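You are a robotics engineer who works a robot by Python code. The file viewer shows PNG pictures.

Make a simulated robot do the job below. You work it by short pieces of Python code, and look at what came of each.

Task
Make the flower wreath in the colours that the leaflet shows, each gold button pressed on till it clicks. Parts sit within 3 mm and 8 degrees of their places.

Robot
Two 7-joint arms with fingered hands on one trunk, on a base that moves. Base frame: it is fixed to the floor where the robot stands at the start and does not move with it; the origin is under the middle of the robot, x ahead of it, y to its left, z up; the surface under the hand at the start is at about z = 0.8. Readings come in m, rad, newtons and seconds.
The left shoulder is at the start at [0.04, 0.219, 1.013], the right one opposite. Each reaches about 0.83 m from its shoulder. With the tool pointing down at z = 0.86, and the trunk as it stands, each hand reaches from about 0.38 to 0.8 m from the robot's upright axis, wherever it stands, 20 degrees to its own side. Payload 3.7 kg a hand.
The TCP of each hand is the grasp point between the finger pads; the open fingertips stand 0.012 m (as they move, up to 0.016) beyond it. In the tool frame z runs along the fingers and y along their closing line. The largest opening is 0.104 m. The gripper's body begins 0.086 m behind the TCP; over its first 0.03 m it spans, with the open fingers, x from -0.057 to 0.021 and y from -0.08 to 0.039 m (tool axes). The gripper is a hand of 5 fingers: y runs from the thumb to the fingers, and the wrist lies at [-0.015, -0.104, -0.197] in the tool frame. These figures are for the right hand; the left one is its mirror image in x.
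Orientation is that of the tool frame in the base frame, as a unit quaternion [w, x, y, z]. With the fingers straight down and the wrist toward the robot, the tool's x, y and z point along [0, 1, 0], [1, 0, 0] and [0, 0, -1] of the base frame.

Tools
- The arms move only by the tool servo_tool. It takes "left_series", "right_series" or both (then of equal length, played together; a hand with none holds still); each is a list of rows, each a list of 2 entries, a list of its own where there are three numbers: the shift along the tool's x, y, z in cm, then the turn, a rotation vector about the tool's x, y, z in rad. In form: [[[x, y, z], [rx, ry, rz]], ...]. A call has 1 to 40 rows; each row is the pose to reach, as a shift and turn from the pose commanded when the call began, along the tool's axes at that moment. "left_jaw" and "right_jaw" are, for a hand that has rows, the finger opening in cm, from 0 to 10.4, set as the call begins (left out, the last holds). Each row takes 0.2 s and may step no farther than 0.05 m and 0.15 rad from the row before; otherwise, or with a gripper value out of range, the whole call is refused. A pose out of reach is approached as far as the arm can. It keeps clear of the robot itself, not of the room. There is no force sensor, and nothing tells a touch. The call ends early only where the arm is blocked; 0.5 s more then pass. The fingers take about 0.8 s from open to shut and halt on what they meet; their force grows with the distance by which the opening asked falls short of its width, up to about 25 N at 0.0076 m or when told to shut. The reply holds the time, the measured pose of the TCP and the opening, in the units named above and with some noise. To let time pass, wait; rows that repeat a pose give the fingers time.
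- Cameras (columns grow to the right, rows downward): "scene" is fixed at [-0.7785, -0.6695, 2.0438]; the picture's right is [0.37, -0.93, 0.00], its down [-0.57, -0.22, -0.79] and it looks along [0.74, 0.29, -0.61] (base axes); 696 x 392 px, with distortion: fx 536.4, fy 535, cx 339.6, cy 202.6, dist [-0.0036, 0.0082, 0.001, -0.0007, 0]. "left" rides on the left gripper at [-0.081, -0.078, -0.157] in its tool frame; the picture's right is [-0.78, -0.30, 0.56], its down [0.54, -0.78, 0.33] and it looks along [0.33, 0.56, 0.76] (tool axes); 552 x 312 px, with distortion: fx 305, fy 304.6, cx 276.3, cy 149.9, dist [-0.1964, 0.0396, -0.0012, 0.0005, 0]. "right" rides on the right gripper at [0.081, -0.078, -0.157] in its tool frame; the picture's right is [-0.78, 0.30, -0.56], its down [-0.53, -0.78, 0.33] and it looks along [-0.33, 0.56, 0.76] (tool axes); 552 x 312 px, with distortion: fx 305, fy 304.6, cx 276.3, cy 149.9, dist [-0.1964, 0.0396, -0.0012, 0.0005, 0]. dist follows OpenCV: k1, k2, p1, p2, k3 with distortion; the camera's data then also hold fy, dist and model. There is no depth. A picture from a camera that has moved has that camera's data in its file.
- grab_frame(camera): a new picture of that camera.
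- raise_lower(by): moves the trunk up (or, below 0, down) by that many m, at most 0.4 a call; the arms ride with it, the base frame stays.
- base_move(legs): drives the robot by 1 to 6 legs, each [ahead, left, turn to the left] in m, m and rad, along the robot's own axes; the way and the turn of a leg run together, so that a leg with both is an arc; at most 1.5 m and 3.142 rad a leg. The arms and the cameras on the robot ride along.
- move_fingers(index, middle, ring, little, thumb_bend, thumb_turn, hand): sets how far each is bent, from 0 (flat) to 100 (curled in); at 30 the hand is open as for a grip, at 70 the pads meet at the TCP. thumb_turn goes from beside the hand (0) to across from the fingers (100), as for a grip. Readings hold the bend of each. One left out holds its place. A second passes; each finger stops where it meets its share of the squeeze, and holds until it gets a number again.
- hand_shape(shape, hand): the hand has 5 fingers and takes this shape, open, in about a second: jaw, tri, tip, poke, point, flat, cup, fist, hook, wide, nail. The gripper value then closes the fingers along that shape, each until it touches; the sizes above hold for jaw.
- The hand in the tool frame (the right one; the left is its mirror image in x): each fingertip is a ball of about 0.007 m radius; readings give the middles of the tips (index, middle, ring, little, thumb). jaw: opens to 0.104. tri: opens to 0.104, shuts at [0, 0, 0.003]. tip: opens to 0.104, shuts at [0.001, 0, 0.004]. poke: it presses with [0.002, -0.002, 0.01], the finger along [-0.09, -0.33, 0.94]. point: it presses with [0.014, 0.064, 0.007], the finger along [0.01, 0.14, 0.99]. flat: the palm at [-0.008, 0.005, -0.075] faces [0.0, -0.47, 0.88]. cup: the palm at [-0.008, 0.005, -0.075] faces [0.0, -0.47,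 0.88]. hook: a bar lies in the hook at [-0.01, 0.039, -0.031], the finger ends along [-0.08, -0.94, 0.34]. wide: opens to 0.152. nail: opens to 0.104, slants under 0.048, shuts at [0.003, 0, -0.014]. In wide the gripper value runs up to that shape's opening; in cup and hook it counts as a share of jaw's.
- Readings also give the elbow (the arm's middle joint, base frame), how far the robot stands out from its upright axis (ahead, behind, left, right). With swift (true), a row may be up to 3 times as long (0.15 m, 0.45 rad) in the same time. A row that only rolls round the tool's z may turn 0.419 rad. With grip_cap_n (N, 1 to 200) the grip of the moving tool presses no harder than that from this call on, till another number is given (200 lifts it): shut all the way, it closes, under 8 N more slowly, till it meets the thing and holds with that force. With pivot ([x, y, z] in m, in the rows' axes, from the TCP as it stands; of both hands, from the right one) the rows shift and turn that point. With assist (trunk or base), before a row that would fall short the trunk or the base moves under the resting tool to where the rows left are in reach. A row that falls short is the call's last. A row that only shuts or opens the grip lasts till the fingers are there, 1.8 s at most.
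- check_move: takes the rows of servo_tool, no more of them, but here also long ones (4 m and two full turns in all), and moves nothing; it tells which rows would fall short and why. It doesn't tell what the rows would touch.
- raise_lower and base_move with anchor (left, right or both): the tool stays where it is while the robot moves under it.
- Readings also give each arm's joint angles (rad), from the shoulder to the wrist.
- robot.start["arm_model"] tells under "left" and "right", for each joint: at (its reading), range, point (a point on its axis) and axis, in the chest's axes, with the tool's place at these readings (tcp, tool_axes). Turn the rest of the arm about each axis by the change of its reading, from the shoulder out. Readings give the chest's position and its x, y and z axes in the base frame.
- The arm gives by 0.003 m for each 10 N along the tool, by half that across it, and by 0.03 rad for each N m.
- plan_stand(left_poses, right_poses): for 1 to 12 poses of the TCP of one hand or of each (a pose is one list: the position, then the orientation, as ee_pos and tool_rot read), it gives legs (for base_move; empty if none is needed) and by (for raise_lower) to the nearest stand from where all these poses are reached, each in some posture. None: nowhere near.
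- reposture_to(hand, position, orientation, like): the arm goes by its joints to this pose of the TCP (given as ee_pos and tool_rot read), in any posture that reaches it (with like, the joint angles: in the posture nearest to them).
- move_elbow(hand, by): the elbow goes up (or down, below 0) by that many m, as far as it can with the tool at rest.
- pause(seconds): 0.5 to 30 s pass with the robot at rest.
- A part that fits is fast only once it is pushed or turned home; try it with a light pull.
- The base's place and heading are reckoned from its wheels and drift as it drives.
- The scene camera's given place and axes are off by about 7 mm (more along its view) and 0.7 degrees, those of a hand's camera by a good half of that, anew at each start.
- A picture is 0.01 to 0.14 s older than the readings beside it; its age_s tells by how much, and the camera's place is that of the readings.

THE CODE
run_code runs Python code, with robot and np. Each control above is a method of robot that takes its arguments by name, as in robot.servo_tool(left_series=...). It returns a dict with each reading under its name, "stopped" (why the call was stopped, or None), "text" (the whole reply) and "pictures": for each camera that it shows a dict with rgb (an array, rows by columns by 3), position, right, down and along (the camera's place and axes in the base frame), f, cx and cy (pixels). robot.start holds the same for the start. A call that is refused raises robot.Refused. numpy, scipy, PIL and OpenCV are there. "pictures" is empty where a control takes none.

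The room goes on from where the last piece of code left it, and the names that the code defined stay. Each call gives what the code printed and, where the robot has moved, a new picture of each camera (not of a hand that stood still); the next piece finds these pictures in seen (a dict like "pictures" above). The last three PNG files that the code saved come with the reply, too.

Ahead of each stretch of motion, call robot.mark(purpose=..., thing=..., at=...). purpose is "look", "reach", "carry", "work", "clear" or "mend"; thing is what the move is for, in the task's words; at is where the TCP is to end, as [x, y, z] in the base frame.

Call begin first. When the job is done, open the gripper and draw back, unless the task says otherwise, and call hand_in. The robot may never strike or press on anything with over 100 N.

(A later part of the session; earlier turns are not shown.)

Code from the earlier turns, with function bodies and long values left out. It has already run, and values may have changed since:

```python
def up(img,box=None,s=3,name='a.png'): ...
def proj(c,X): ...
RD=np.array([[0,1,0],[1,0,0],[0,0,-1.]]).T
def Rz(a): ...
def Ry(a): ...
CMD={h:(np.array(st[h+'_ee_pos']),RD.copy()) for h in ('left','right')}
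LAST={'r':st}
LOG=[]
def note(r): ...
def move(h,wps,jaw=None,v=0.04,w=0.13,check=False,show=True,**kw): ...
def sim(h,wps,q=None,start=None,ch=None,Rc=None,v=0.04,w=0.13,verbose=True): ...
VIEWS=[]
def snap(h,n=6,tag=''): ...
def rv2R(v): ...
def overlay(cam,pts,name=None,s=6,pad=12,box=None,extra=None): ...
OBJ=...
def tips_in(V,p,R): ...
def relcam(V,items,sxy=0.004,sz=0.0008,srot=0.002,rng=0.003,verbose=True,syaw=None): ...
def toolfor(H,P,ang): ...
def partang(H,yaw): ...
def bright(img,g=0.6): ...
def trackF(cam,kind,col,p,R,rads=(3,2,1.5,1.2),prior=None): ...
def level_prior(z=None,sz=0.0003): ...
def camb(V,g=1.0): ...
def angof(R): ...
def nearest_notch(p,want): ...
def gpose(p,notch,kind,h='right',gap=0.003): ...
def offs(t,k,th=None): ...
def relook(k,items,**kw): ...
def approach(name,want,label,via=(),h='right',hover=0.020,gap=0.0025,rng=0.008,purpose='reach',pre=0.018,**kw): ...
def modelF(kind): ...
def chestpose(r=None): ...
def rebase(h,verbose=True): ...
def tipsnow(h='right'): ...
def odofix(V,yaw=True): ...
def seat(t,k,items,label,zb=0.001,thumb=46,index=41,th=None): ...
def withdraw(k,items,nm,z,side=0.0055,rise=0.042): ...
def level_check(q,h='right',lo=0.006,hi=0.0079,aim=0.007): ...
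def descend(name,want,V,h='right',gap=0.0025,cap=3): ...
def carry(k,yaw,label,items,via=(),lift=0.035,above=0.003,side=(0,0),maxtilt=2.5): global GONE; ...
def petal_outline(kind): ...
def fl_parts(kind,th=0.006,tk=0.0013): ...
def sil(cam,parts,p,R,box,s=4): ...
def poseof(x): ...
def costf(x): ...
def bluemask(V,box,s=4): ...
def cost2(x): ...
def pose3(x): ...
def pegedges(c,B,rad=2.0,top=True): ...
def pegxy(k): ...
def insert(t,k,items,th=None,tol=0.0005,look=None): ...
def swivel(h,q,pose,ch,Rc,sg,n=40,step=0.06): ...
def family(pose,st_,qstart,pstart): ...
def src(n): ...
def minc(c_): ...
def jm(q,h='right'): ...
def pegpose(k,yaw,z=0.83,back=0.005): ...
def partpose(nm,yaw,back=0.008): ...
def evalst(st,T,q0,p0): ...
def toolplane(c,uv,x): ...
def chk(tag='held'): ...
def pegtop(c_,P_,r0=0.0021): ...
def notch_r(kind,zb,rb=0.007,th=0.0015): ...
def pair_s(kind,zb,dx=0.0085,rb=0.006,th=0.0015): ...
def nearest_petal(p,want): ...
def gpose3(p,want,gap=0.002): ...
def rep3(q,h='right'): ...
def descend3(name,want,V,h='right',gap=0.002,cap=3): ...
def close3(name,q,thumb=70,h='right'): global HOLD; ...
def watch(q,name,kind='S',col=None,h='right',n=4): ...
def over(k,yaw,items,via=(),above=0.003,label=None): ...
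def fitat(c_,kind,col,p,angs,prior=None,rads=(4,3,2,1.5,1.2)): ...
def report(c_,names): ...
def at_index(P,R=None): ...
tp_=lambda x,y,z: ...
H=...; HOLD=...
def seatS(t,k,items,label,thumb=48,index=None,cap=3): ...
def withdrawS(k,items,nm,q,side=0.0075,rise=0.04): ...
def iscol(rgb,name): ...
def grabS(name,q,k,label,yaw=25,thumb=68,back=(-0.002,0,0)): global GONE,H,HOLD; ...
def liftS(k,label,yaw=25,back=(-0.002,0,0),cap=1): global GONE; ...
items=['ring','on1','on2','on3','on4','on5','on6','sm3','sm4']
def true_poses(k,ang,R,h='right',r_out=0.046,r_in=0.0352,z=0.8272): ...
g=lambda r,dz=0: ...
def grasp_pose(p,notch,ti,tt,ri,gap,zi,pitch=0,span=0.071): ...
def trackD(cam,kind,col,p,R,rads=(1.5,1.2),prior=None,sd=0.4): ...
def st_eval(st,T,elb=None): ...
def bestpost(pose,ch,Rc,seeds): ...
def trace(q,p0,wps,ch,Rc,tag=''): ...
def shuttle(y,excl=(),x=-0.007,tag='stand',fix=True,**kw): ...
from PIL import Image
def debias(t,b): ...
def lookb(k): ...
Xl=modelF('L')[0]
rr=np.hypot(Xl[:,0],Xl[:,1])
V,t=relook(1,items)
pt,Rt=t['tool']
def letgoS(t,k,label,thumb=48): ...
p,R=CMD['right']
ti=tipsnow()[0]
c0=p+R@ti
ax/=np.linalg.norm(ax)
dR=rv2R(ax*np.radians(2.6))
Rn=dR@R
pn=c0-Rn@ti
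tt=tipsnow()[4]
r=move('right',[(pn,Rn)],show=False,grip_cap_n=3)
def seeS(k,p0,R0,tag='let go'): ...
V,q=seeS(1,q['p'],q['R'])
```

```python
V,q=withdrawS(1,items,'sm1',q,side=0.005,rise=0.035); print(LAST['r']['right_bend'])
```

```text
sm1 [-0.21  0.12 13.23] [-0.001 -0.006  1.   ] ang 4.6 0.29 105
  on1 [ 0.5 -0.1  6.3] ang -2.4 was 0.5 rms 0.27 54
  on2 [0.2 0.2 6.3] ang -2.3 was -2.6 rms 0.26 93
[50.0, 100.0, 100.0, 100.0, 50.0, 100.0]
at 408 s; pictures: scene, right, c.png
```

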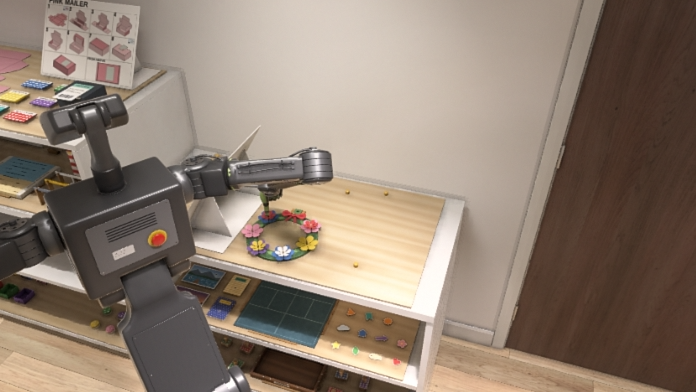

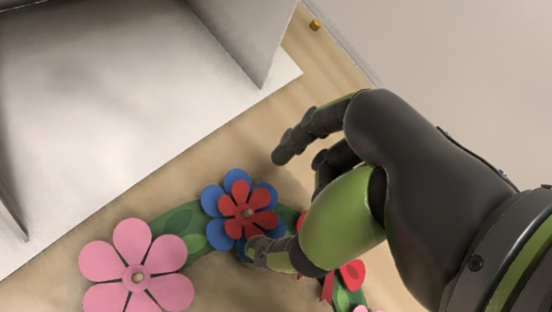

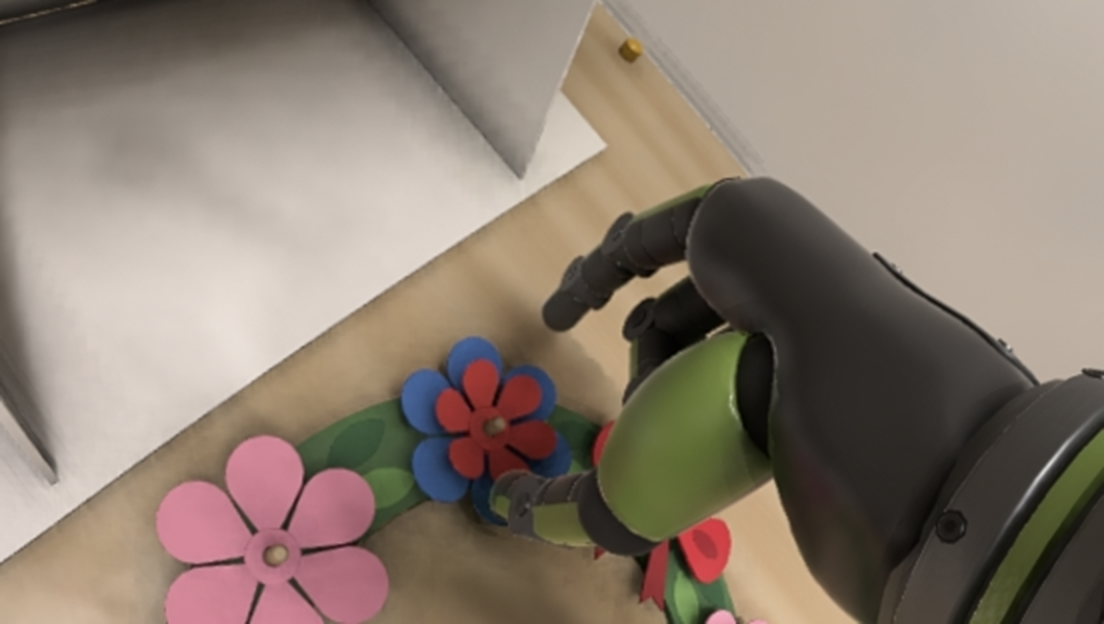

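```python
OBJ['sm1'][2][2]=0.8301; items.append('sm1'); OBJ['on1'][2][3]=np.radians(-2.4)
RP=Rz(27)@Ry(17)@RD; f1=true_poses(1,32.2,RP); f2=true_poses(2,32.2,RP)
W=[(f1(0.044,0.030)[0],RP,0.03),(f1(0.046,0.012)[0],RP,0.02)]
qq,e,w=sim('right',W+[f1(0.046),f1(0.036),f1(0.046),f1(0.046,0.035),f2(0.046,0.035),f2(0.046),f2(0.036)]); print(jm(qq).round(2))
tp=tipsnow()[[0,4]]@RP.T+f1(0.046)[0]-pegxy(1); print(tp.round(4))
if e<0.002 and w['leaf']>0.012:
    robot.mark(purpose='mend',thing='large blue flower',at=f1(0.0362)[0].tolist())
    r=move('right',W); V=snap('right',8,'true1'); relcam(V,[n for n in items if n!='on1']); c_=camb(V); report(c_,['on1','on2'])
    pt,Rt=c_['tool']; tp=tipsnow()[[0,4]]@Rt.T+pt; off=tp[0]-(f1(0.046,0.012)[0]+RP@tipsnow()[0]); print('off',off.round(4),'thumb',(tp[1]-pegxy(1)).round(4))
```

```text
right err 0.0 {'leaf': 0.02, 'wall': 0.278, 'box': 0.41, 'body': 0.176, 'table': 0.139, 'cam': 0.059} q [ 0.95  1.92 -1.85  2.33  0.55 -0.73  1.49] elbow [ 0.418 -0.1    1.267]
[2.02 0.65 0.72 0.18 2.31 1.27 1.51]
[[ 0.0389  0.0245  0.0095]
 [-0.0147 -0.0106  0.0301]]
t 408.8 stopped None base [-0.0047, 0.2108, 1.018] chest [-0.0073, 0.2117, 1.2178]
  right [0.55520006 0.12963936 0.854     ] err mm [ 0.3 -0.   0.8] rot err [-0.003 -0.001 -0.002] w 0.052 elbow [0.4234, -0.0894, 1.274] q [0.897, 1.916, -1.648, 2.032, 1.033, -0.606, 1.016]
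  landmarks [('ring', 28), ('on2', 96), ('sm1', 104)] rms 0.26 d [-0.   0.2  0.3 -0.5  0.1  0.1]
  on1 [ 0.7 -0.2  6.4] ang -2.4 was -2.4 rms 0.23 55
  on2 [0.3 0.2 6.4] ang -2.3 was -2.6 rms 0.3 96
off [ 0.0003 -0.      0.0004] thumb [-0.014  -0.0106  0.0436]
at 409 s; pictures: scene, right
```

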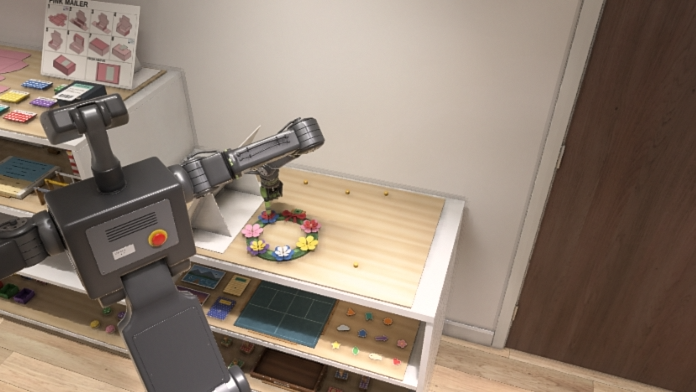

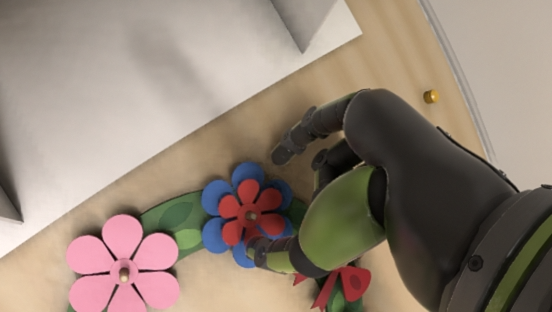

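```python
g=lambda f,r,dz=0:(f(r,dz)[0]-off,RP)
r=move('right',[g(f1,0.045,0.002),g(f1,0.040),g(f1,0.0368)],show=False)
V=snap('right',8,'true1b'); relcam(V,[n for n in items if n not in('on1','sm1')]); c_=camb(V); report(c_,['on1','sm1'])
pt,Rt=c_['tool']; d_=tipsnow()[0]@Rt.T+pt-pegxy(1); print('index r',np.hypot(*d_[:2]).round(4),'angle',np.degrees(np.arctan2(d_[1],d_[0])).round(1),'z',d_[2].round(4))
```

```text
landmarks [('ring', 28), ('on2', 101)] rms 0.27 d [-0.3 -0.   0.1 -0.7 -1.  -1.7]
  on1 [ 0.3 -0.1  6.3] ang 0.4 was -2.4 rms 0.3 48
  sm1 [ 0.2  0.  12.4] ang 7.3 was 4.5 rms 0.34 108
index r 0.0355 angle 32.3 z 0.0096
at 410 s; pictures: scene, right
```

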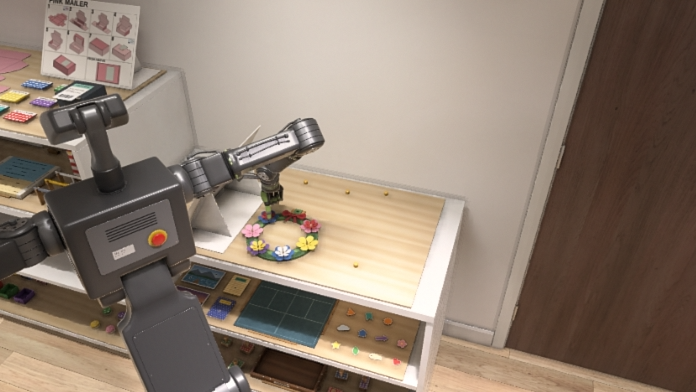

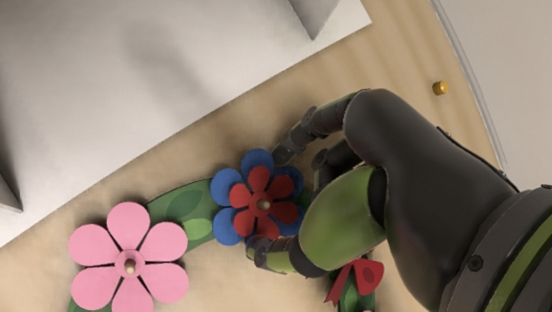

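```python
OBJ['on1'][2][3]=np.radians(0.4); OBJ['sm1'][2][3]=np.radians(7.3)
fs=true_poses(1,31.0,RP,z=0.8177+0.0195); robot.mark(purpose='mend',thing='small red flower',at=fs(0.028)[0].tolist())
r=move('right',[g(f1,0.0405,0.001),g(fs,0.039,0.001),g(fs,0.033),g(fs,0.0285)],show=False)
V=snap('right',8,'true1c'); relcam(V,[n for n in items if n not in('on1','sm1')]); c_=camb(V); report(c_,['on1','sm1'])
pt,Rt=c_['tool']; d_=tipsnow()[0]@Rt.T+pt-pegxy(1); print('index r',np.hypot(*d_[:2]).round(4),'angle',np.degrees(np.arctan2(d_[1],d_[0])).round(1),'z',d_[2].round(4))
```

```text
landmarks [('ring', 42), ('on2', 111)] rms 0.26 d [ 0.2  0.1 -0.2 -1.  -1.7 -1.4]
  on1 [ 0.4 -0.1  6.3] ang 0.4 was 0.4 rms 0.29 54
  sm1 [ 0.1 -0.1 12.4] ang 6.1 was 7.3 rms 0.28 113
index r 0.0292 angle 28.9 z 0.0187
at 411 s; pictures: scene, right
```

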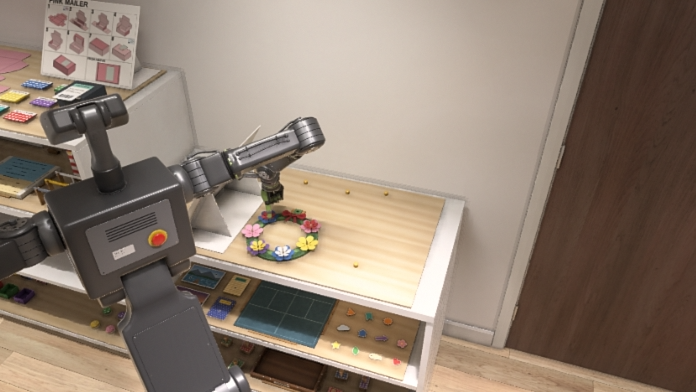

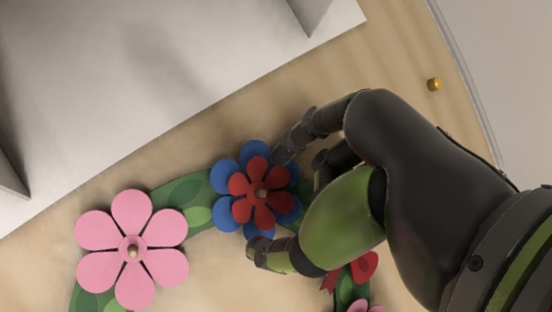

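```python
p,R=CMD['right']; u=Rz(29)[:,0]; tv=Rz(29)[:,1]
r=move('right',[(p-u*0.001-tv*0.0013,R)],show=False)
V=snap('right',8,'true1d'); relcam(V,[n for n in items if n not in('on1','sm1')]); c_=camb(V); report(c_,['on1','sm1'])
pt,Rt=c_['tool']; d_=tipsnow()[0]@Rt.T+pt-pegxy(1); print('index r',np.hypot(*d_[:2]).round(4),'angle',np.degrees(np.arctan2(d_[1],d_[0])).round(1),'z',d_[2].round(4))
qs=trackF(c_,'S','red',OBJ['sm1'][2][:3],Rz(3),prior=level_prior(0.8301,0.0003)); a_=angof(qs['R']); OBJ['sm1'][2][3]=np.radians(a_)
if abs(a_-1.5)<2.5:
    p,R=CMD['right']; robot.mark(purpose='mend',thing='large pink flower',at=f2(0.036)[0].tolist())
    W=[(p+u*0.004+[0,0,0.002],R),(p+u*0.005+[0,0,0.016],R,0.016),(f2(0.046,0.036)[0]+[0.02,-0.004,0],RP,0.035),(f2(0.046,0.026)[0],RP,0.025),(f2(0.046,0.012)[0],RP,0.015)]
    r=move('right',W); V=snap('right',8,'true2'); relcam(V,[n for n in items if n!='on2']); c_=camb(V); report(c_,['on1','sm1','on2'])
    pt,Rt=c_['tool']; tp=tipsnow()[[0,4]]@Rt.T+pt; off=tp[0]-(f2(0.046,0.012)[0]+RP@tipsnow()[0]); print('off',off.round(4),'thumb',(tp[1]-pegxy(2)).round(4))
```

```text
landmarks [('ring', 44), ('on2', 114), ('on6', 12)] rms 0.25 d [-0.4 -0.3 -0.1 -0.6 -1.3 -1.6]
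  on1 [ 0.3 -0.1  6.3] ang 0.3 was 0.4 rms 0.35 57
  sm1 [-0.  -0.3 12.4] ang 0.3 was 7.3 rms 0.27 113
index r 0.0276 angle 24.8 z 0.0195
t 413.5 stopped None base [-0.0047, 0.2108, 1.018] chest [-0.0075, 0.2119, 1.2178]
  right [0.46667744 0.14672258 0.8531    ] err mm [ 0.9  0.8 -0.1] rot err [-0.004 -0.001 -0.003] w 0.052 elbow [0.4139, -0.0996, 1.2727] q [0.935, 1.943, -1.778, 2.34, 0.641, -0.749, 1.428]
  landmarks [('ring', 33), ('on1', 14), ('on3', 18)] rms 0.3 d [-0.6 -0.   0.5 -0.  -0.4 -0.9]
  on1 [-0.3 -0.3  6.3] ang 0.7 was 0.4 rms 0.48 13
  on2 [0.1 0.4 6.7] ang -2.4 was -2.6 rms 0.22 104
off [0.0001 0.0004 0.0006] thumb [-0.0143 -0.0101  0.0436]
at 413 s; pictures: scene, right
```

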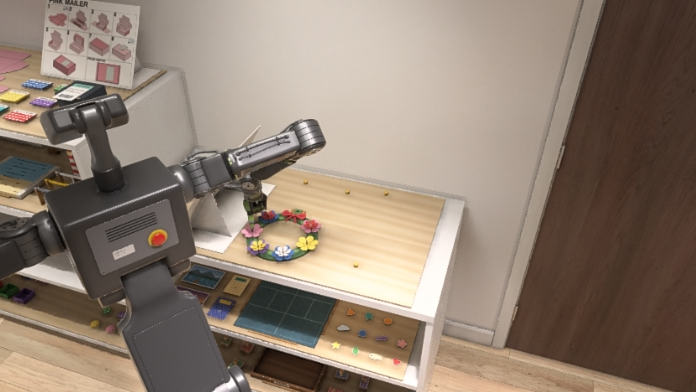

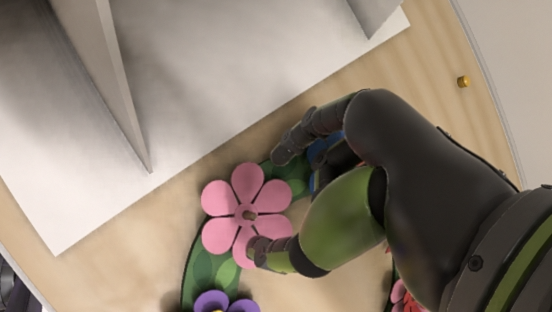

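```python
f2=true_poses(2,34.0,RP)
r=move('right',[g(f2,0.045,0.002),g(f2,0.040),g(f2,0.0368)],show=False)
V=snap('right',8,'true2b'); relcam(V,[n for n in items if n!='on2']); c_=camb(V); report(c_,['on2'])
pt,Rt=c_['tool']; d_=tipsnow()[0]@Rt.T+pt-pegxy(2); print('index r',np.hypot(*d_[:2]).round(4),'angle',np.degrees(np.arctan2(d_[1],d_[0])).round(1),'z',d_[2].round(4))
```

```text
landmarks [('ring', 27), ('on3', 19)] rms 0.3 d [-0.  -0.3  0.1  0.  -0.3 -0.7]
  on2 [0.  0.4 6.6] ang -2.4 was -2.6 rms 0.26 99
index r 0.0376 angle 31.5 z 0.0093
at 414 s; pictures: scene, right
```

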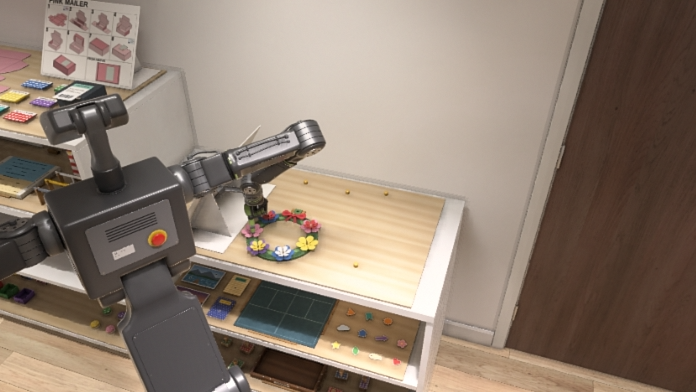

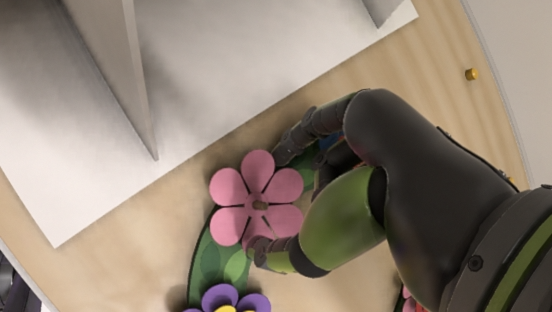

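```python
p,R=CMD['right']; u=Rz(32)[:,0]; tv=Rz(32)[:,1]
r=move('right',[(p-u*0.0016+tv*0.0019,R)],show=False)
V=snap('right',8,'true2c'); relcam(V,[n for n in items if n!='on2']); c_=camb(V); report(c_,['on2'])
pt,Rt=c_['tool']; d_=tipsnow()[0]@Rt.T+pt-pegxy(2); print('index r',np.hypot(*d_[:2]).round(4),'angle',np.degrees(np.arctan2(d_[1],d_[0])).round(1),'z',d_[2].round(4))
ch,Rc=chestpose(); q0=np.array(LAST['r']['right_joint angles']); p,R=CMD['right']; pW=OBJ['whB'][2]
for want in (44,-16):
  for ro in (0,):
    G=gpose(pW,nearest_notch(pW,want),'S',gap=0.0018); print('---',want,G[0])
    for yB in (0.48,):
        TR=(np.array([0.62,ch[1]-0.07,1.115]),Rz(20)@RD)
        q1=trace(q0,CMD['right'],[(p+u*0.008+[0,0,0.002],R),(p+[0.015,-0.005,0.04],R),(np.array([0.55,0.12,0.97]),TR[1]),TR],ch,Rc,'up')
        dy=yB-ch[1]; ch2=ch+[0,dy,0]; TR2=(TR[0]+[0,dy,0],TR[1])
        q2=trace(q1,TR2,[(np.array([0.56,0.46,1.0]),G[1]),(G[0]+[0.02,0.0,0.06],G[1]),G],ch2,Rc,'down')
```

```text
landmarks [('ring', 25), ('on3', 21)] rms 0.23 d [-0.1 -0.1 -0.1  0.2 -0.3 -0.6]
  on2 [-0.5  0.5  6.6] ang 2.3 was -2.6 rms 0.26 99
index r 0.0358 angle 35.0 z 0.0092
--- 44 [0.44992114 0.47489889 0.8214    ]
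   up 0 [0.463 0.147 0.843] e0.0000 {'leaf': 34, 'wall': 369, 'box': 409, 'body': 180, 'cam': 59} [ 0.94  1.91 -1.82  2.32  0.59 -0.74  1.47] jm0.19 [ 0.42 -0.1   1.27]
   up 1 [0.471 0.137 0.881] e0.0001 {'leaf': 25, 'wall': 361, 'box': 418, 'body': 189, 'cam': 59} [ 0.91  2.03 -1.68  2.36  0.78 -0.73  1.3 ] jm0.15 [ 0.4  -0.11  1.29]
   up 2 [0.55 0.12 0.97] e0.0000 {'leaf': 28, 'wall': 299, 'box': 425, 'body': 179, 'cam': 59} [ 1.    2.28 -1.55  2.37  0.78 -0.66  1.29] jm0.15 [ 0.33 -0.14  1.32]
   up 3 [0.62  0.137 1.115] e0.0000 {'leaf': 82, 'wall': 229, 'box': 438, 'body': 167, 'cam': 59} [ 0.74  2.37 -0.95  2.08  1.62 -0.75  0.74] jm0.20 [ 0.33 -0.11  1.39]
   down 0 [0.56 0.46 1.  ] e0.0001 {'leaf': 122, 'wall': 235, 'box': 135, 'body': 170, 'cam': 59} [ 0.77  2.19 -1.23  2.3   1.06 -0.55  1.01] jm0.21 [0.37 0.16 1.35]
   down 1 [0.47  0.475 0.881] e0.0001 {'leaf': 45, 'wall': 297, 'box': 120, 'body': 137, 'cam': 59} [ 1.03  1.91 -1.88  2.47  0.14 -0.82  1.66] jm0.05 [0.42 0.17 1.26]
   down 2 [0.45  0.475 0.821] e0.0000 {'leaf': 22, 'wall': 374, 'box': 120, 'body': 117, 'cam': 59} [ 1.04  1.71 -2.13  2.37 -0.17 -0.91  1.94] jm0.14 [0.45 0.21 1.22]
--- -16 [0.44699967 0.47887841 0.8214    ]
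   up 0 [0.463 0.147 0.843] e0.0000 {'leaf': 34, 'wall': 369, 'box': 409, 'body': 180, 'cam': 59} [ 0.94  1.91 -1.82  2.32  0.59 -0.74  1.47] jm0.19 [ 0.42 -0.1   1.27]
   up 1 [0.471 0.137 0.881] e0.0001 {'leaf': 25, 'wall': 361, 'box': 418, 'body': 189, 'cam': 59} [ 0.91  2.03 -1.68  2.36  0.78 -0.73  1.3 ] jm0.15 [ 0.4  -0.11  1.29]
   up 2 [0.55 0.12 0.97] e0.0000 {'leaf': 28, 'wall': 299, 'box': 425, 'body': 179, 'cam': 59} [ 1.    2.28 -1.55  2.37  0.78 -0.66  1.29] jm0.15 [ 0.33 -0.14  1.32]
   up 3 [0.62  0.137 1.115] e0.0000 {'leaf': 82, 'wall': 229, 'box': 438, 'body': 167, 'cam': 59} [ 0.74  2.37 -0.95  2.08  1.62 -0.75  0.74] jm0.20 [ 0.33 -0.11  1.39]
   down 0 [0.56 0.46 1.  ] e0.0001 {'leaf': 120, 'wall': 236, 'box': 49, 'body': 167, 'cam': 59} [ 0.29  1.97 -0.63  2.34  1.07 -1.42  2.19] jm0.17 [0.44 0.23 1.33]
   down 1 [0.467 0.479 0.881] e0.0001 {'leaf': 30, 'wall': 316, 'box': 30, 'body': 103, 'cam': 59} [ 0.04  1.44 -0.66  2.46  0.58 -1.81  2.45] jm0.06 [0.48 0.25 1.17]
   down 2 [0.447 0.479 0.821] e0.0000 {'leaf': -25, 'wall': 370, 'box': 30, 'body': 83, 'cam': 59} [-0.02  1.26 -0.77  2.36  0.37 -1.81  2.46] jm0.16 [0.46 0.25 1.11]
at 415 s; pictures: scene
```

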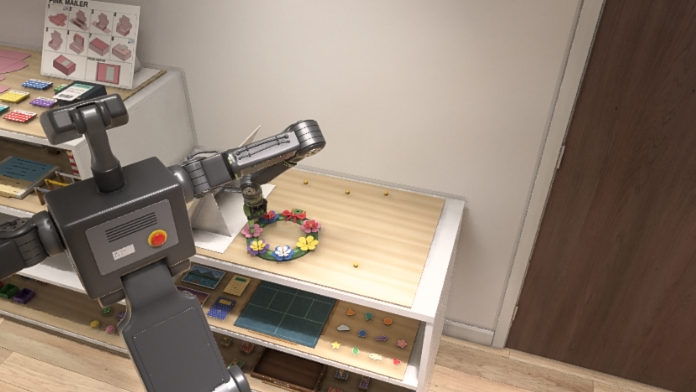

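```python
OBJ['on2'][2][3]=np.radians(2.3); OBJ['on1'][2][3]=np.radians(0.3)
G=gpose(pW,nearest_notch(pW,44),'S',gap=0.0018); P=toolfor(dict(pt=np.array([0.0023,0.0083,0.005]),Rt=Hred['Rt'] if 'Hred' in globals() else H['Rt']),np.r_[pegxy(2)[:2],0.835],partang(H,25))
TR=(np.array([0.62,ch[1]-0.07,1.115]),Rz(25)@RD)
q1,_,_=sim('right',[(p+u*0.008+[0,0,0.002],R),(p+[0.015,-0.005,0.04],R),(np.array([0.55,0.12,0.97]),TR[1]),TR])
for xB,yB in ((-0.007,0.48),(-0.03,0.48),(-0.03,0.51),(-0.05,0.52)):
    print('---',xB,yB); d=np.array([xB-ch[0],yB-ch[1],0]); ch2=ch+d; TR2=(TR[0]+d,TR[1])
    q2=trace(q1,TR2,[(np.array([0.55,0.47,1.0]),G[1]),(G[0]+[0.02,0.0,0.06],G[1]),G],ch2,Rc,'down')
    q3,_,_=sim('right',[(G[0]+[0.02,0.0,0.06],G[1]),(np.array([0.55,0.47,1.0]),G[1]),TR2],q=q2,start=G,ch=ch2,Rc=Rc,verbose=False)
    if yB==0.51:
      for xR,yR in ((-0.03,0.24),(-0.03,0.18),(-0.05,0.2)):
        d2=np.array([xR-ch2[0],yR-ch2[1],0]); print('  back',xR,yR)
        q4=trace(q3,(TR2[0]+d2,TR2[1]),[(np.array([0.54,0.12,0.97]),P[1]),(P[0]+[0.015,-0.005,0.04],P[1]),P],ch2+d2,Rc,'place')
```

```text
right err 0.0001 {'leaf': 0.025, 'wall': 0.227, 'box': 0.409, 'body': 0.161, 'table': 0.141, 'cam': 0.059} q [ 0.66  2.42 -0.96  2.06  1.77 -0.62  0.56] elbow [ 0.321 -0.102  1.405]
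--- -0.007 0.48
   down 0 [0.55 0.47 1.  ] e0.0001 {'leaf': 130, 'wall': 236, 'box': 125, 'body': 164, 'cam': 59} [ 0.64  2.21 -1.14  2.34  0.96 -0.52  1.17] jm0.17 [0.37 0.18 1.36]
   down 1 [0.47  0.475 0.881] e0.0001 {'leaf': 51, 'wall': 304, 'box': 120, 'body': 137, 'cam': 59} [ 0.9   1.9  -1.78  2.47  0.11 -0.81  1.73] jm0.05 [0.42 0.18 1.27]
   down 2 [0.45  0.475 0.821] e0.0000 {'leaf': 25, 'wall': 374, 'box': 120, 'body': 117, 'cam': 59} [ 0.89  1.7  -1.99  2.38 -0.18 -0.92  1.97] jm0.14 [0.46 0.21 1.23]
--- -0.03 0.48
   down 0 [0.55 0.47 1.  ] e0.0000 {'leaf': 129, 'wall': 253, 'box': 125, 'body': 166, 'cam': 59} [ 0.59  2.19 -1.11  2.25  1.04 -0.48  1.09] jm0.26 [0.36 0.18 1.36]
   down 1 [0.47  0.475 0.881] e0.0001 {'leaf': 52, 'wall': 304, 'box': 120, 'body': 160, 'cam': 59} [ 0.88  1.91 -1.72  2.4   0.18 -0.74  1.68] jm0.11 [0.4  0.18 1.27]
   down 2 [0.45  0.475 0.821] e0.0000 {'leaf': 26, 'wall': 374, 'box': 120, 'body': 140, 'cam': 59} [ 0.89  1.73 -1.94  2.32 -0.12 -0.83  1.93] jm0.20 [0.43 0.21 1.23]
--- -0.03 0.51
   down 0 [0.55 0.47 1.  ] e0.0001 {'leaf': 130, 'wall': 252, 'box': 125, 'body': 164, 'cam': 59} [ 0.66  2.25 -1.22  2.25  1.1  -0.41  0.96] jm0.27 [0.34 0.2  1.37]
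   down 1 [0.47  0.475 0.881] e0.0001 {'leaf': 50, 'wall': 304, 'box': 120, 'body': 164, 'cam': 59} [ 1.12  2.03 -1.95  2.39  0.2  -0.66  1.52] jm0.12 [0.37 0.18 1.27]
   down 2 [0.45  0.475 0.821] e0.0001 {'leaf': 22, 'wall': 374, 'box': 120, 'body': 145, 'cam': 59} [ 1.28  1.87 -2.31  2.31 -0.14 -0.73  1.8 ] jm0.20 [0.4  0.2  1.23]
  back -0.03 0.24
   place 0 [0.54 0.12 0.97] e0.0001 {'leaf': 74, 'wall': 261, 'box': 428, 'body': 155, 'cam': 59} [ 1.16  2.43 -1.8   2.24  0.81 -0.25  1.06] jm0.13 [ 0.25 -0.14  1.31]
   place 1 [0.458 0.13  0.878] e0.0001 {'leaf': 81, 'wall': 332, 'box': 432, 'body': 131, 'cam': 59} [ 1.56  2.57 -2.33  2.35  0.2  -0.38  1.22] jm0.00 [ 0.2  -0.16  1.21]
   place 2 [0.443 0.135 0.838] e0.0000 {'leaf': 91, 'wall': 400, 'box': 432, 'body': 129, 'cam': 59} [ 1.67  2.57 -2.51  2.29 -0.05 -0.39  1.36] jm0.00 [ 0.2  -0.16  1.18]
  back -0.03 0.18
   place 0 [0.54 0.12 0.97] e0.0000 {'leaf': 98, 'wall': 266, 'box': 475, 'body': 158, 'cam': 59} [ 1.15  2.29 -1.73  2.32  0.55 -0.44  1.4 ] jm0.19 [ 0.3  -0.19  1.29]
   place 1 [0.458 0.13  0.878] e0.0000 {'leaf': 81, 'wall': 332, 'box': 475, 'body': 155, 'cam': 59} [ 1.61  2.34 -2.4   2.42 -0.01 -0.63  1.53] jm0.09 [ 0.27 -0.21  1.2 ]
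   place 2 [0.443 0.135 0.838] e0.0001 {'leaf': 91, 'wall': 400, 'box': 470, 'body': 139, 'cam': 59} [ 1.46  2.06 -2.57  2.36 -0.48 -0.77  2.12] jm0.00 [ 0.35 -0.17  1.22]
  back -0.05 0.2
   place 0 [0.54 0.12 0.97] e0.0001 {'leaf': 97, 'wall': 280, 'box': 460, 'body': 159, 'cam': 59} [ 1.13  2.3  -1.72  2.23  0.67 -0.35  1.28] jm0.27 [ 0.28 -0.17  1.3 ]
   place 1 [0.458 0.13  0.878] e0.0000 {'leaf': 81, 'wall': 332, 'box': 475, 'body': 158, 'cam': 59} [ 1.62  2.41 -2.34  2.35  0.15 -0.53  1.36] jm0.16 [ 0.23 -0.19  1.19]
   place 2 [0.443 0.135 0.838] e0.0000 {'leaf': 91, 'wall': 400, 'box': 470, 'body': 149, 'cam': 59} [ 1.78  2.45 -2.54  2.3   0.01 -0.54  1.36] jm0.02 [ 0.22 -0.19  1.15]
--- -0.05 0.52
   down 0 [0.55 0.47 1.  ] e0.0000 {'leaf': 129, 'wall': 269, 'box': 125, 'body': 167, 'cam': 59} [ 0.63  2.25 -1.22  2.17  1.23 -0.35  0.83] jm0.32 [0.32 0.21 1.37]
   down 1 [0.47  0.475 0.881] e0.0001 {'leaf': 51, 'wall': 304, 'box': 120, 'body': 186, 'cam': 59} [ 1.15  2.05 -1.94  2.33  0.29 -0.59  1.43] jm0.18 [0.34 0.18 1.27]
   down 2 [0.45  0.475 0.821] e0.0001 {'leaf': 20, 'wall': 374, 'box': 120, 'body': 167, 'cam': 59} [ 1.35  1.94 -2.33  2.26 -0.05 -0.64  1.68] jm0.24 [0.36 0.19 1.23]
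at 415 s; pictures: none, as the robot has not moved
```

```python
ROLL=[-5.0]; G=gpose(pW,nearest_notch(pW,44),'S',gap=0.0018)
robot.mark(purpose='reach',thing='small white flower',at=G[0].tolist())
W=[(p+u*0.003+[0,0,0.0005],R),(p+u*0.008+[0,0,0.003],R),(p+u*0.009+[0,0,0.016],R),(p+[0.025,-0.004,0.045],R),(np.array([0.55,0.12,0.97]),TR[1]),TR]
qq,e,w=sim('right',W)
r=move('right',W,v=0.045)
V=shuttle(0.472,x=-0.032,tag='stand B3'); relcam(V,['org','whB'],sxy=0.02,syaw=0.003,rng=0.016); up(V['rgb'],None,2,'c.png')
```

```text
right err 0.0001 {'leaf': 0.023, 'wall': 0.227, 'box': 0.409, 'body': 0.162, 'table': 0.139, 'cam': 0.059} q [ 0.68  2.41 -0.97  2.06  1.75 -0.64  0.56] elbow [ 0.321 -0.105  1.4  ]
t 418.3 stopped None base [-0.0047, 0.2108, 1.018] chest [-0.0079, 0.2115, 1.2189]
  right [0.62159301 0.13502697 1.1158    ] err mm [ 1.6 -2.5  0.8] rot err [ 0.006 -0.002 -0.   ] w 0.052 elbow [0.3239, -0.1117, 1.3837] q [0.761, 2.375, -0.979, 2.058, 1.714, -0.705, 0.564]
t 420.8 stopped None base [-0.0403, 0.475, 1.013] chest [-0.0368, 0.4757, 1.2181]
  right [0.59054418 0.39938623 1.1149    ] err mm [ 6.5  0.8 -0.1] rot err [ 0.001 -0.003 -0.001] w 0.052 elbow [0.2916, 0.1556, 1.3839] q [0.756, 2.375, -0.976, 2.061, 1.707, -0.707, 0.571]
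right rebase n 9 res 0.0008 vs CMD [5.9 0.2 0.6] [ 0.002  -0.0023 -0.0003] vs measured [-0.7 -0.6  0.7] [0.0014 0.0004 0.0005]
  landmarks [('org', 66), ('whB', 63)] rms 0.16 d [ 2.1 -6.1  0.2  0.1 -0.1 -0.7]
at 421 s; pictures: scene, right, left, c.png
```

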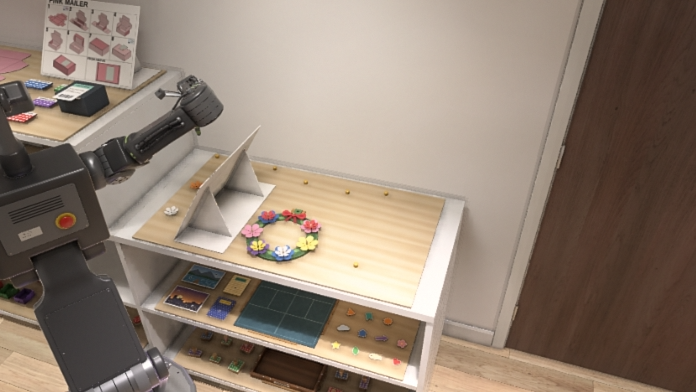

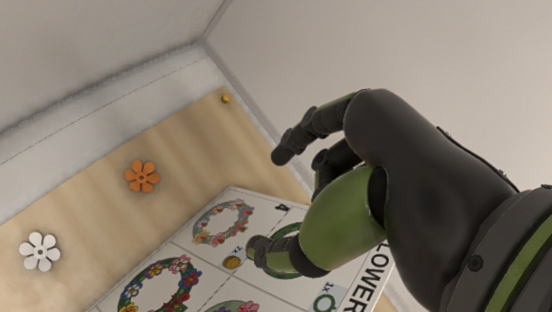

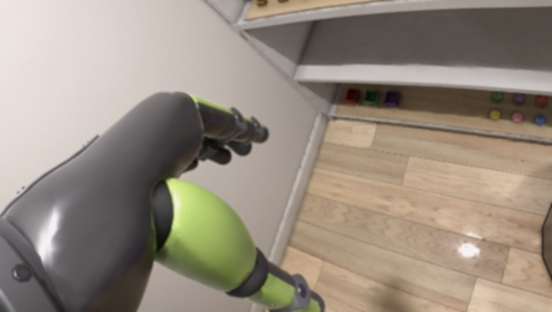

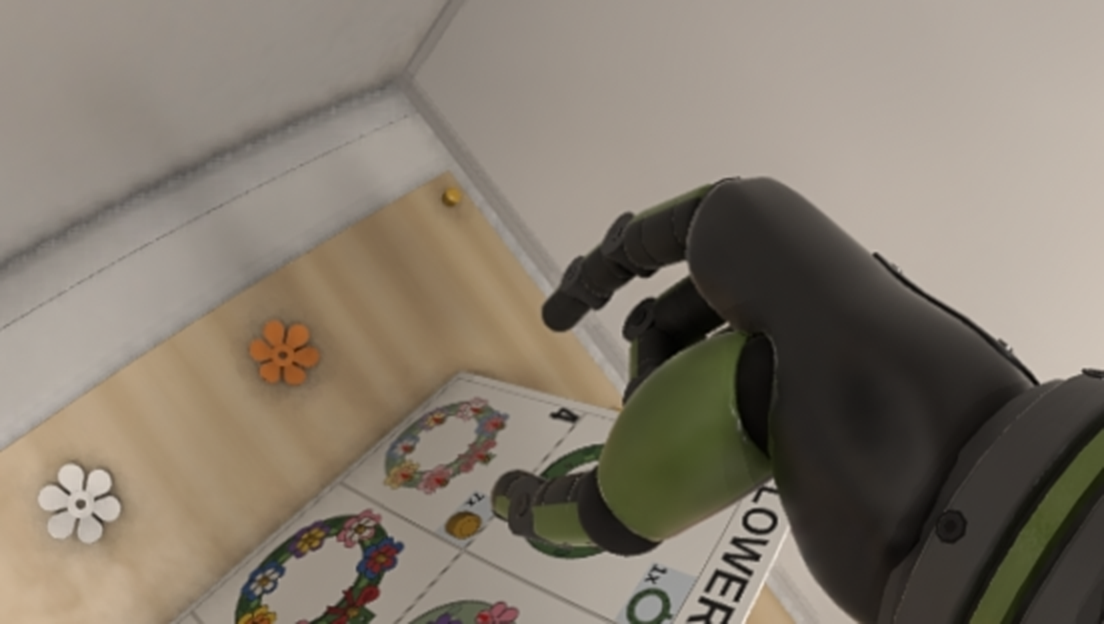

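```python
odofix(V,yaw=False)
V,q=approach('whB',44,'small white flower',via=[(np.array([0.55,0.47,1.0]),G[1],0.045)],gap=0.0018)
```

```text
ODO [ 0.0028 -0.0102  0.    ] 0.076
right err 0.0001 {'leaf': 0.026, 'wall': 0.259, 'box': 0.111, 'body': 0.135, 'table': 0.105, 'cam': 0.059} q [ 0.62  1.63 -1.63  2.33 -0.04 -0.99  1.86] elbow [0.441 0.214 1.218]
t 423.6 stopped None base [-0.0403, 0.475, 1.013] chest [-0.0365, 0.4754, 1.2181]
  right [0.45202314 0.47765852 0.8414    ] err mm [ 2.3  2.5 -0.2] rot err [-0.004 -0.002 -0.003] w 0.052 elbow [0.4335, 0.2183, 1.2317] q [0.644, 1.689, -1.595, 2.377, 0.023, -0.988, 1.812]
no landmarks
   whB [0.451  0.4792 0.8144] 13.8 rms 0.21 115 d [0. 0. 0. 0. 0. 0.] tips [(0.0311, 30.3, 0.0222), (0.0354, 27.5, 0.0242)]
  tips [[0.0068, 0.0318, 0.0049], [-0.0097, -0.0065, -0.0574], [-0.0, -0.0337, 0.0027]]
  free fit [-0.8  0.2  1.2]
no landmarks
  at [0.451  0.4798 0.8162] axis [-0.001  0.006  1.   ] ang 13.8 rms 0.24 116 in tool [0.003  0.0046 0.0059] 
  tips [[0.007, 0.0332, 0.0049], [0.0, -0.0337, 0.0027]] r,z [[0.0289, 0.0011], [0.0384, 0.0028]]
  hub depth in the tool 0.0059
at 425 s; pictures: scene, right, a.png
```

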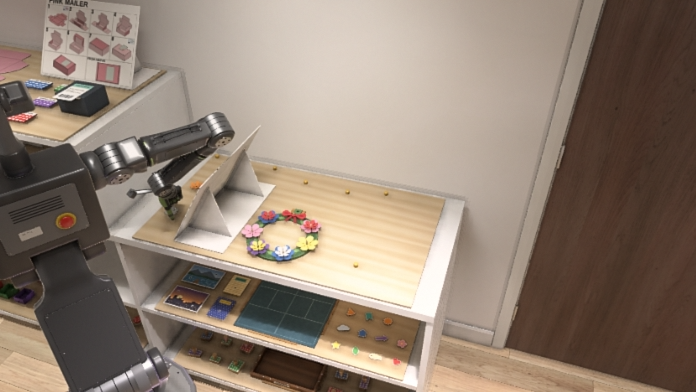

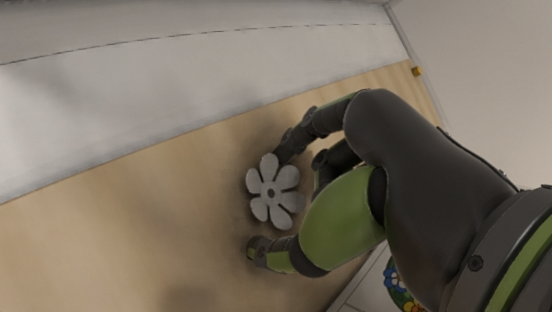

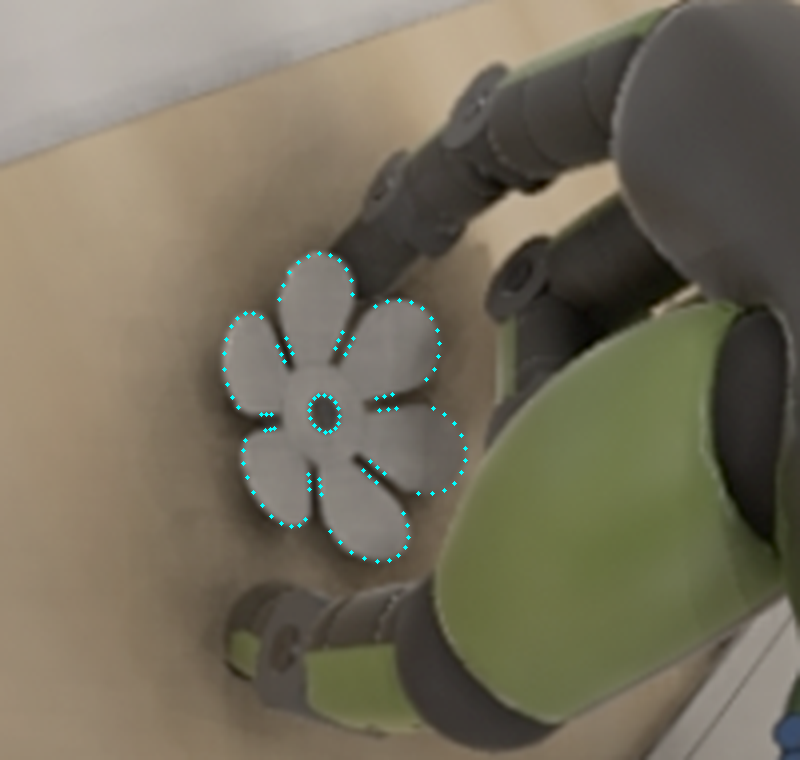

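```python
for i,v in enumerate(VIEWS):
    if v.get('tag') in ('whA','redA','redB','whB') and v['T'][0][2]<0.83:
        nm=v['tag']; c=camb(v); p=OBJ[nm][2]; qq=trackF(c,'S',OBJ[nm][1],p[:3],Rz(np.degrees(p[3])),rads=(5,3,2,1.5,1.2)); pt,Rt=c['tool']
        print(i,nm,'T z',v['T'][0][2].round(4),'tool z',pt[2].round(4),'fit',qq['p'].round(4),'in tool',(Rt.T@(qq['p']-pt)).round(4),'px',proj(c,qq['p']).round(1),'d',(v.get('d',np.zeros(6))[:3]*1000).round(1), 'CMD' )
print(CMD['right'][0])
```

```text
251 whA T z 0.8217 tool z 0.8216 fit [0.684  0.1355 0.8157] in tool [0.0028 0.0033 0.006 ] px [270.2 194.6] d [-0.5  1.6 -0. ] CMD
266 redA T z 0.8213 tool z 0.8213 fit [0.8182 0.1703 0.8156] in tool [0.0024 0.0027 0.0062] px [270.2 195.8] d [0. 0. 0.] CMD
279 redB T z 0.8225 tool z 0.8223 fit [0.5459 0.462  0.8151] in tool [0.0028 0.004  0.0072] px [269.5 194.2] d [-0.3  0.2 -0.2] CMD
280 redB T z 0.8215 tool z 0.8212 fit [0.5462 0.4617 0.8144] in tool [0.0018 0.0044 0.0068] px [271.1 194.2] d [-0.5  0.2 -0.2] CMD
306 whB T z 0.8222 tool z 0.8222 fit [0.451  0.4798 0.8162] in tool [0.003  0.0046 0.0059] px [270.6 192.8] d [0. 0. 0.] CMD
[0.44868466 0.47528719 0.82163487]
at 425 s; pictures: none, as the robot has not moved
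```

```python
V,q=grabS('whB',q,2,'small white flower',back=(-0.0015,-0.001,0))
```

```text
no landmarks
  at [0.453  0.4812 0.8164] axis [-0.01   0.022  1.   ] ang 13.9 rms 0.2 106 in tool [0.0029 0.0072 0.0057] 
  tips [[0.007, 0.0332, 0.0049], [-0.0015, -0.0198, 0.002]] r,z [[0.0263, 0.001], [0.0274, 0.0035]]
   t 426.5 span 0.0538 [50.0, 100.0, 100.0, 100.0, 60.0, 100.0] [0.0067, 0.0328, 0.0048] [-0.0017, -0.0208, 0.0033]
no landmarks
  at [0.4535 0.4807 0.8223] axis [-0.031  0.029  0.999] ang 14.8 rms 0.29 110 in tool [0.0025 0.008  0.006 ] 
  tips [[0.007, 0.0332, 0.0049], [-0.0021, -0.019, 0.002]] r,z [[0.0256, 0.0011], [0.0274, 0.0041]]
  tilt change 1.3 [-0.4  0.8  0.4] [49.0, 100.0, 100.0, 100.0, 62.0, 100.0]
427.7 [0.0069, 0.0328, 0.0058] [-0.0029, -0.0202, 0.0034]
at 428 s; pictures: scene, right, a.png
```

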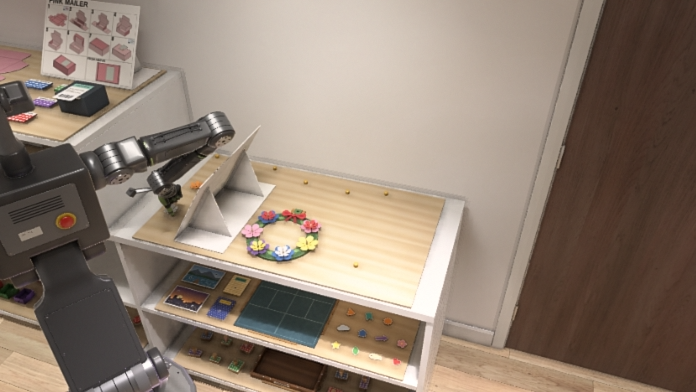

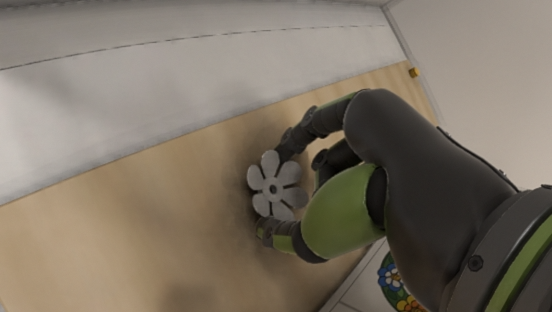

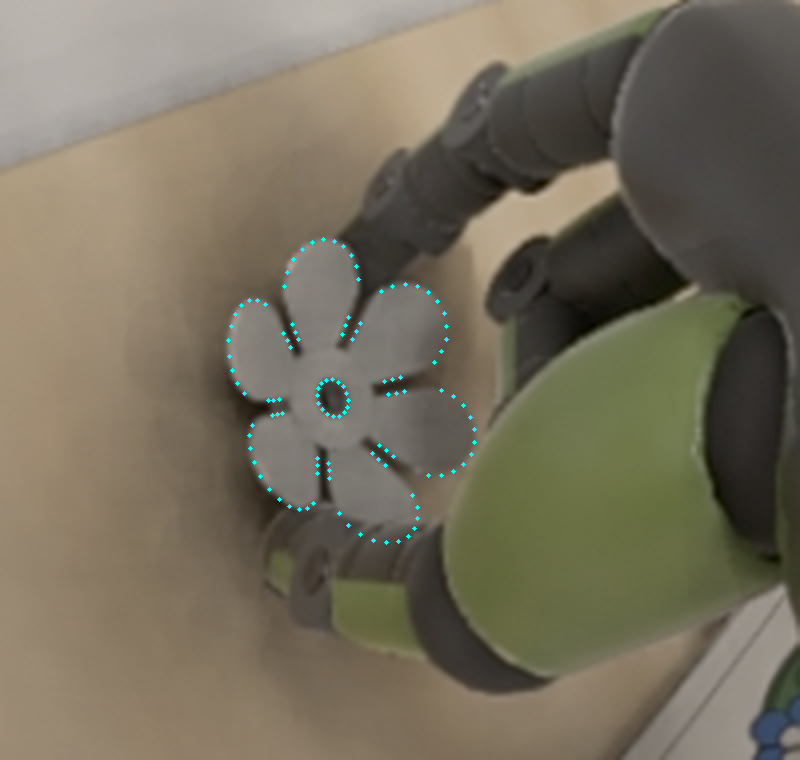

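```python
p_,R_=CMD['right']
r=move('right',[(p_+[0,0,0.004],R_),(p_+[0.002,0,0.012],R_),(p_+[0.005,0.0,0.024],R_)],show=False)
V,q=chk(); print(r['time_s'],r['right_fingertips'][0],r['right_fingertips'][4])
```

```text
no landmarks
  at [0.4584 0.4806 0.8447] axis [-0.035  0.018  0.999] ang 14.2 rms 0.42 101 in tool [0.002  0.0089 0.0074] 
  tips [[0.0066, 0.0329, 0.0049], [-0.0015, -0.0188, 0.004]] r,z [[0.0245, 0.0022], [0.0279, 0.0038]]
  tilt change 0.7 [-0.5  0.9  1.4] [49.0, 100.0, 100.0, 100.0, 62.0, 100.0]
428.8 [0.0069, 0.0328, 0.0058] [-0.0012, -0.0189, 0.0034]
at 429 s; pictures: scene, right, a.png
```

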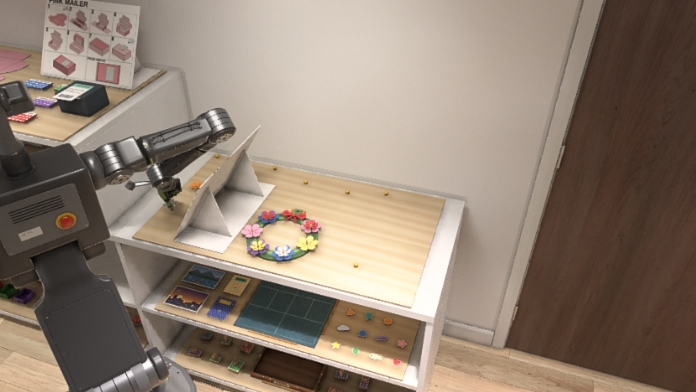

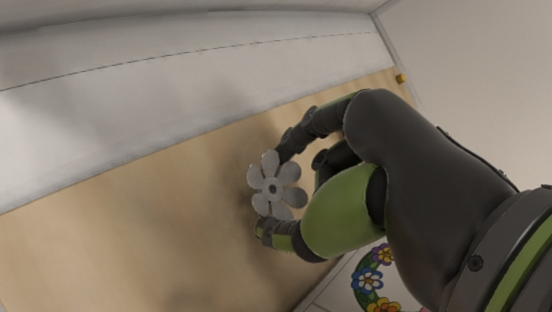

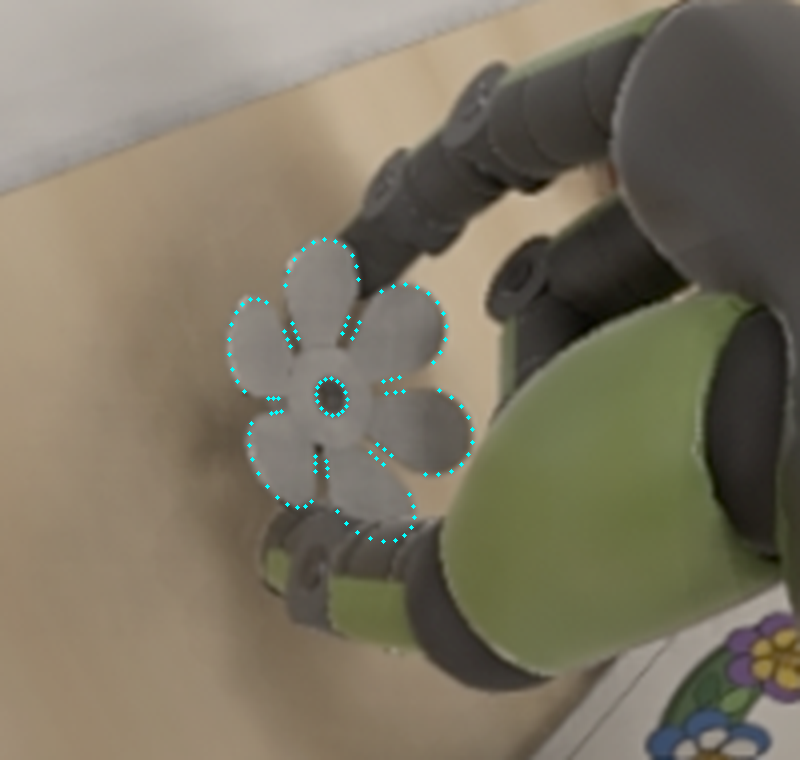

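```python
print([(i,VIEWS[i].get('tag')) for i in range(250,264)]); print(VIEWS[255].keys())
def crops(idx,box=(235,140,330,255),s=5,name='a.png',g=0.7):
    cr=[np.asarray(Image.fromarray(np.uint8(np.clip(bright(VIEWS[i]['rgb'],g),0,255))).crop(box).resize(((box[2]-box[0])*s,(box[3]-box[1])*s),Image.BICUBIC)) for i in idx]
    n=(len(cr)+1)//2 if len(cr)>3 else len(cr)
    while len(cr)%n: cr.append(np.zeros_like(cr[0]))
    Image.fromarray(np.vstack([np.hstack(cr[j:j+n]) for j in range(0,len(cr),n)])).save(name)
crops([253,254,255,-3,-2,-1])
for r_ in LOG[-400:]:
    if isinstance(r_,dict) and 345<r_['time_s']<362: print(r_['time_s'],r_['right_bend'][0],r_['right_bend'][4],r_['right_fingertips'][4],r_['right_ee_pos'])
```

```text
[(250, 'whA'), (251, 'whA'), (252, 'grip whA'), (253, 'held'), (254, 'held'), (255, 'peg4'), (256, 'peg4'), (257, 'peg4'), (258, 'peg4'), (259, 'let go'), (260, 'placed S4'), (261, 'true6'), (262, 'true6b'), (263, 'after true6')]
dict_keys(['position', 'right', 'down', 'along', 'f', 'cx', 'cy', 'fy', 'dist', 'model', 'age_s', 'rgb', 'cmd', 'meas', 'r', 'h', 'tag', 'id', 'T', 'd'])
346.3 50.0 62.0 [-0.002, -0.0214, 0.0041] [0.3774, -0.021, 0.8552]
347.1 50.0 62.0 [-0.002, -0.0214, 0.0041] [0.3783, -0.0204, 0.8512]
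347.8 50.0 62.0 [-0.002, -0.0214, 0.0041] [0.3778, -0.0222, 0.8478]
348.7 50.0 62.0 [-0.0009, -0.0209, 0.0037] [0.3768, -0.0213, 0.8405]
349.9 50.0 53.0 [-0.0005, -0.0339, 0.004] [0.377, -0.0218, 0.8411]
351.5 50.0 49.0 [0.0002, -0.0355, 0.0027] [0.382, -0.0174, 0.8798]
353.1 50.0 49.0 [0.0002, -0.0355, 0.0027] [0.5589, -0.0883, 0.847]
354.3 50.0 49.0 [0.0002, -0.0355, 0.0027] [0.549, -0.084, 0.8313]
356.2 50.0 49.0 [0.0002, -0.0355, 0.0027] [0.6968, 0.0055, 0.8711]
at 429 s; pictures: a.png
```

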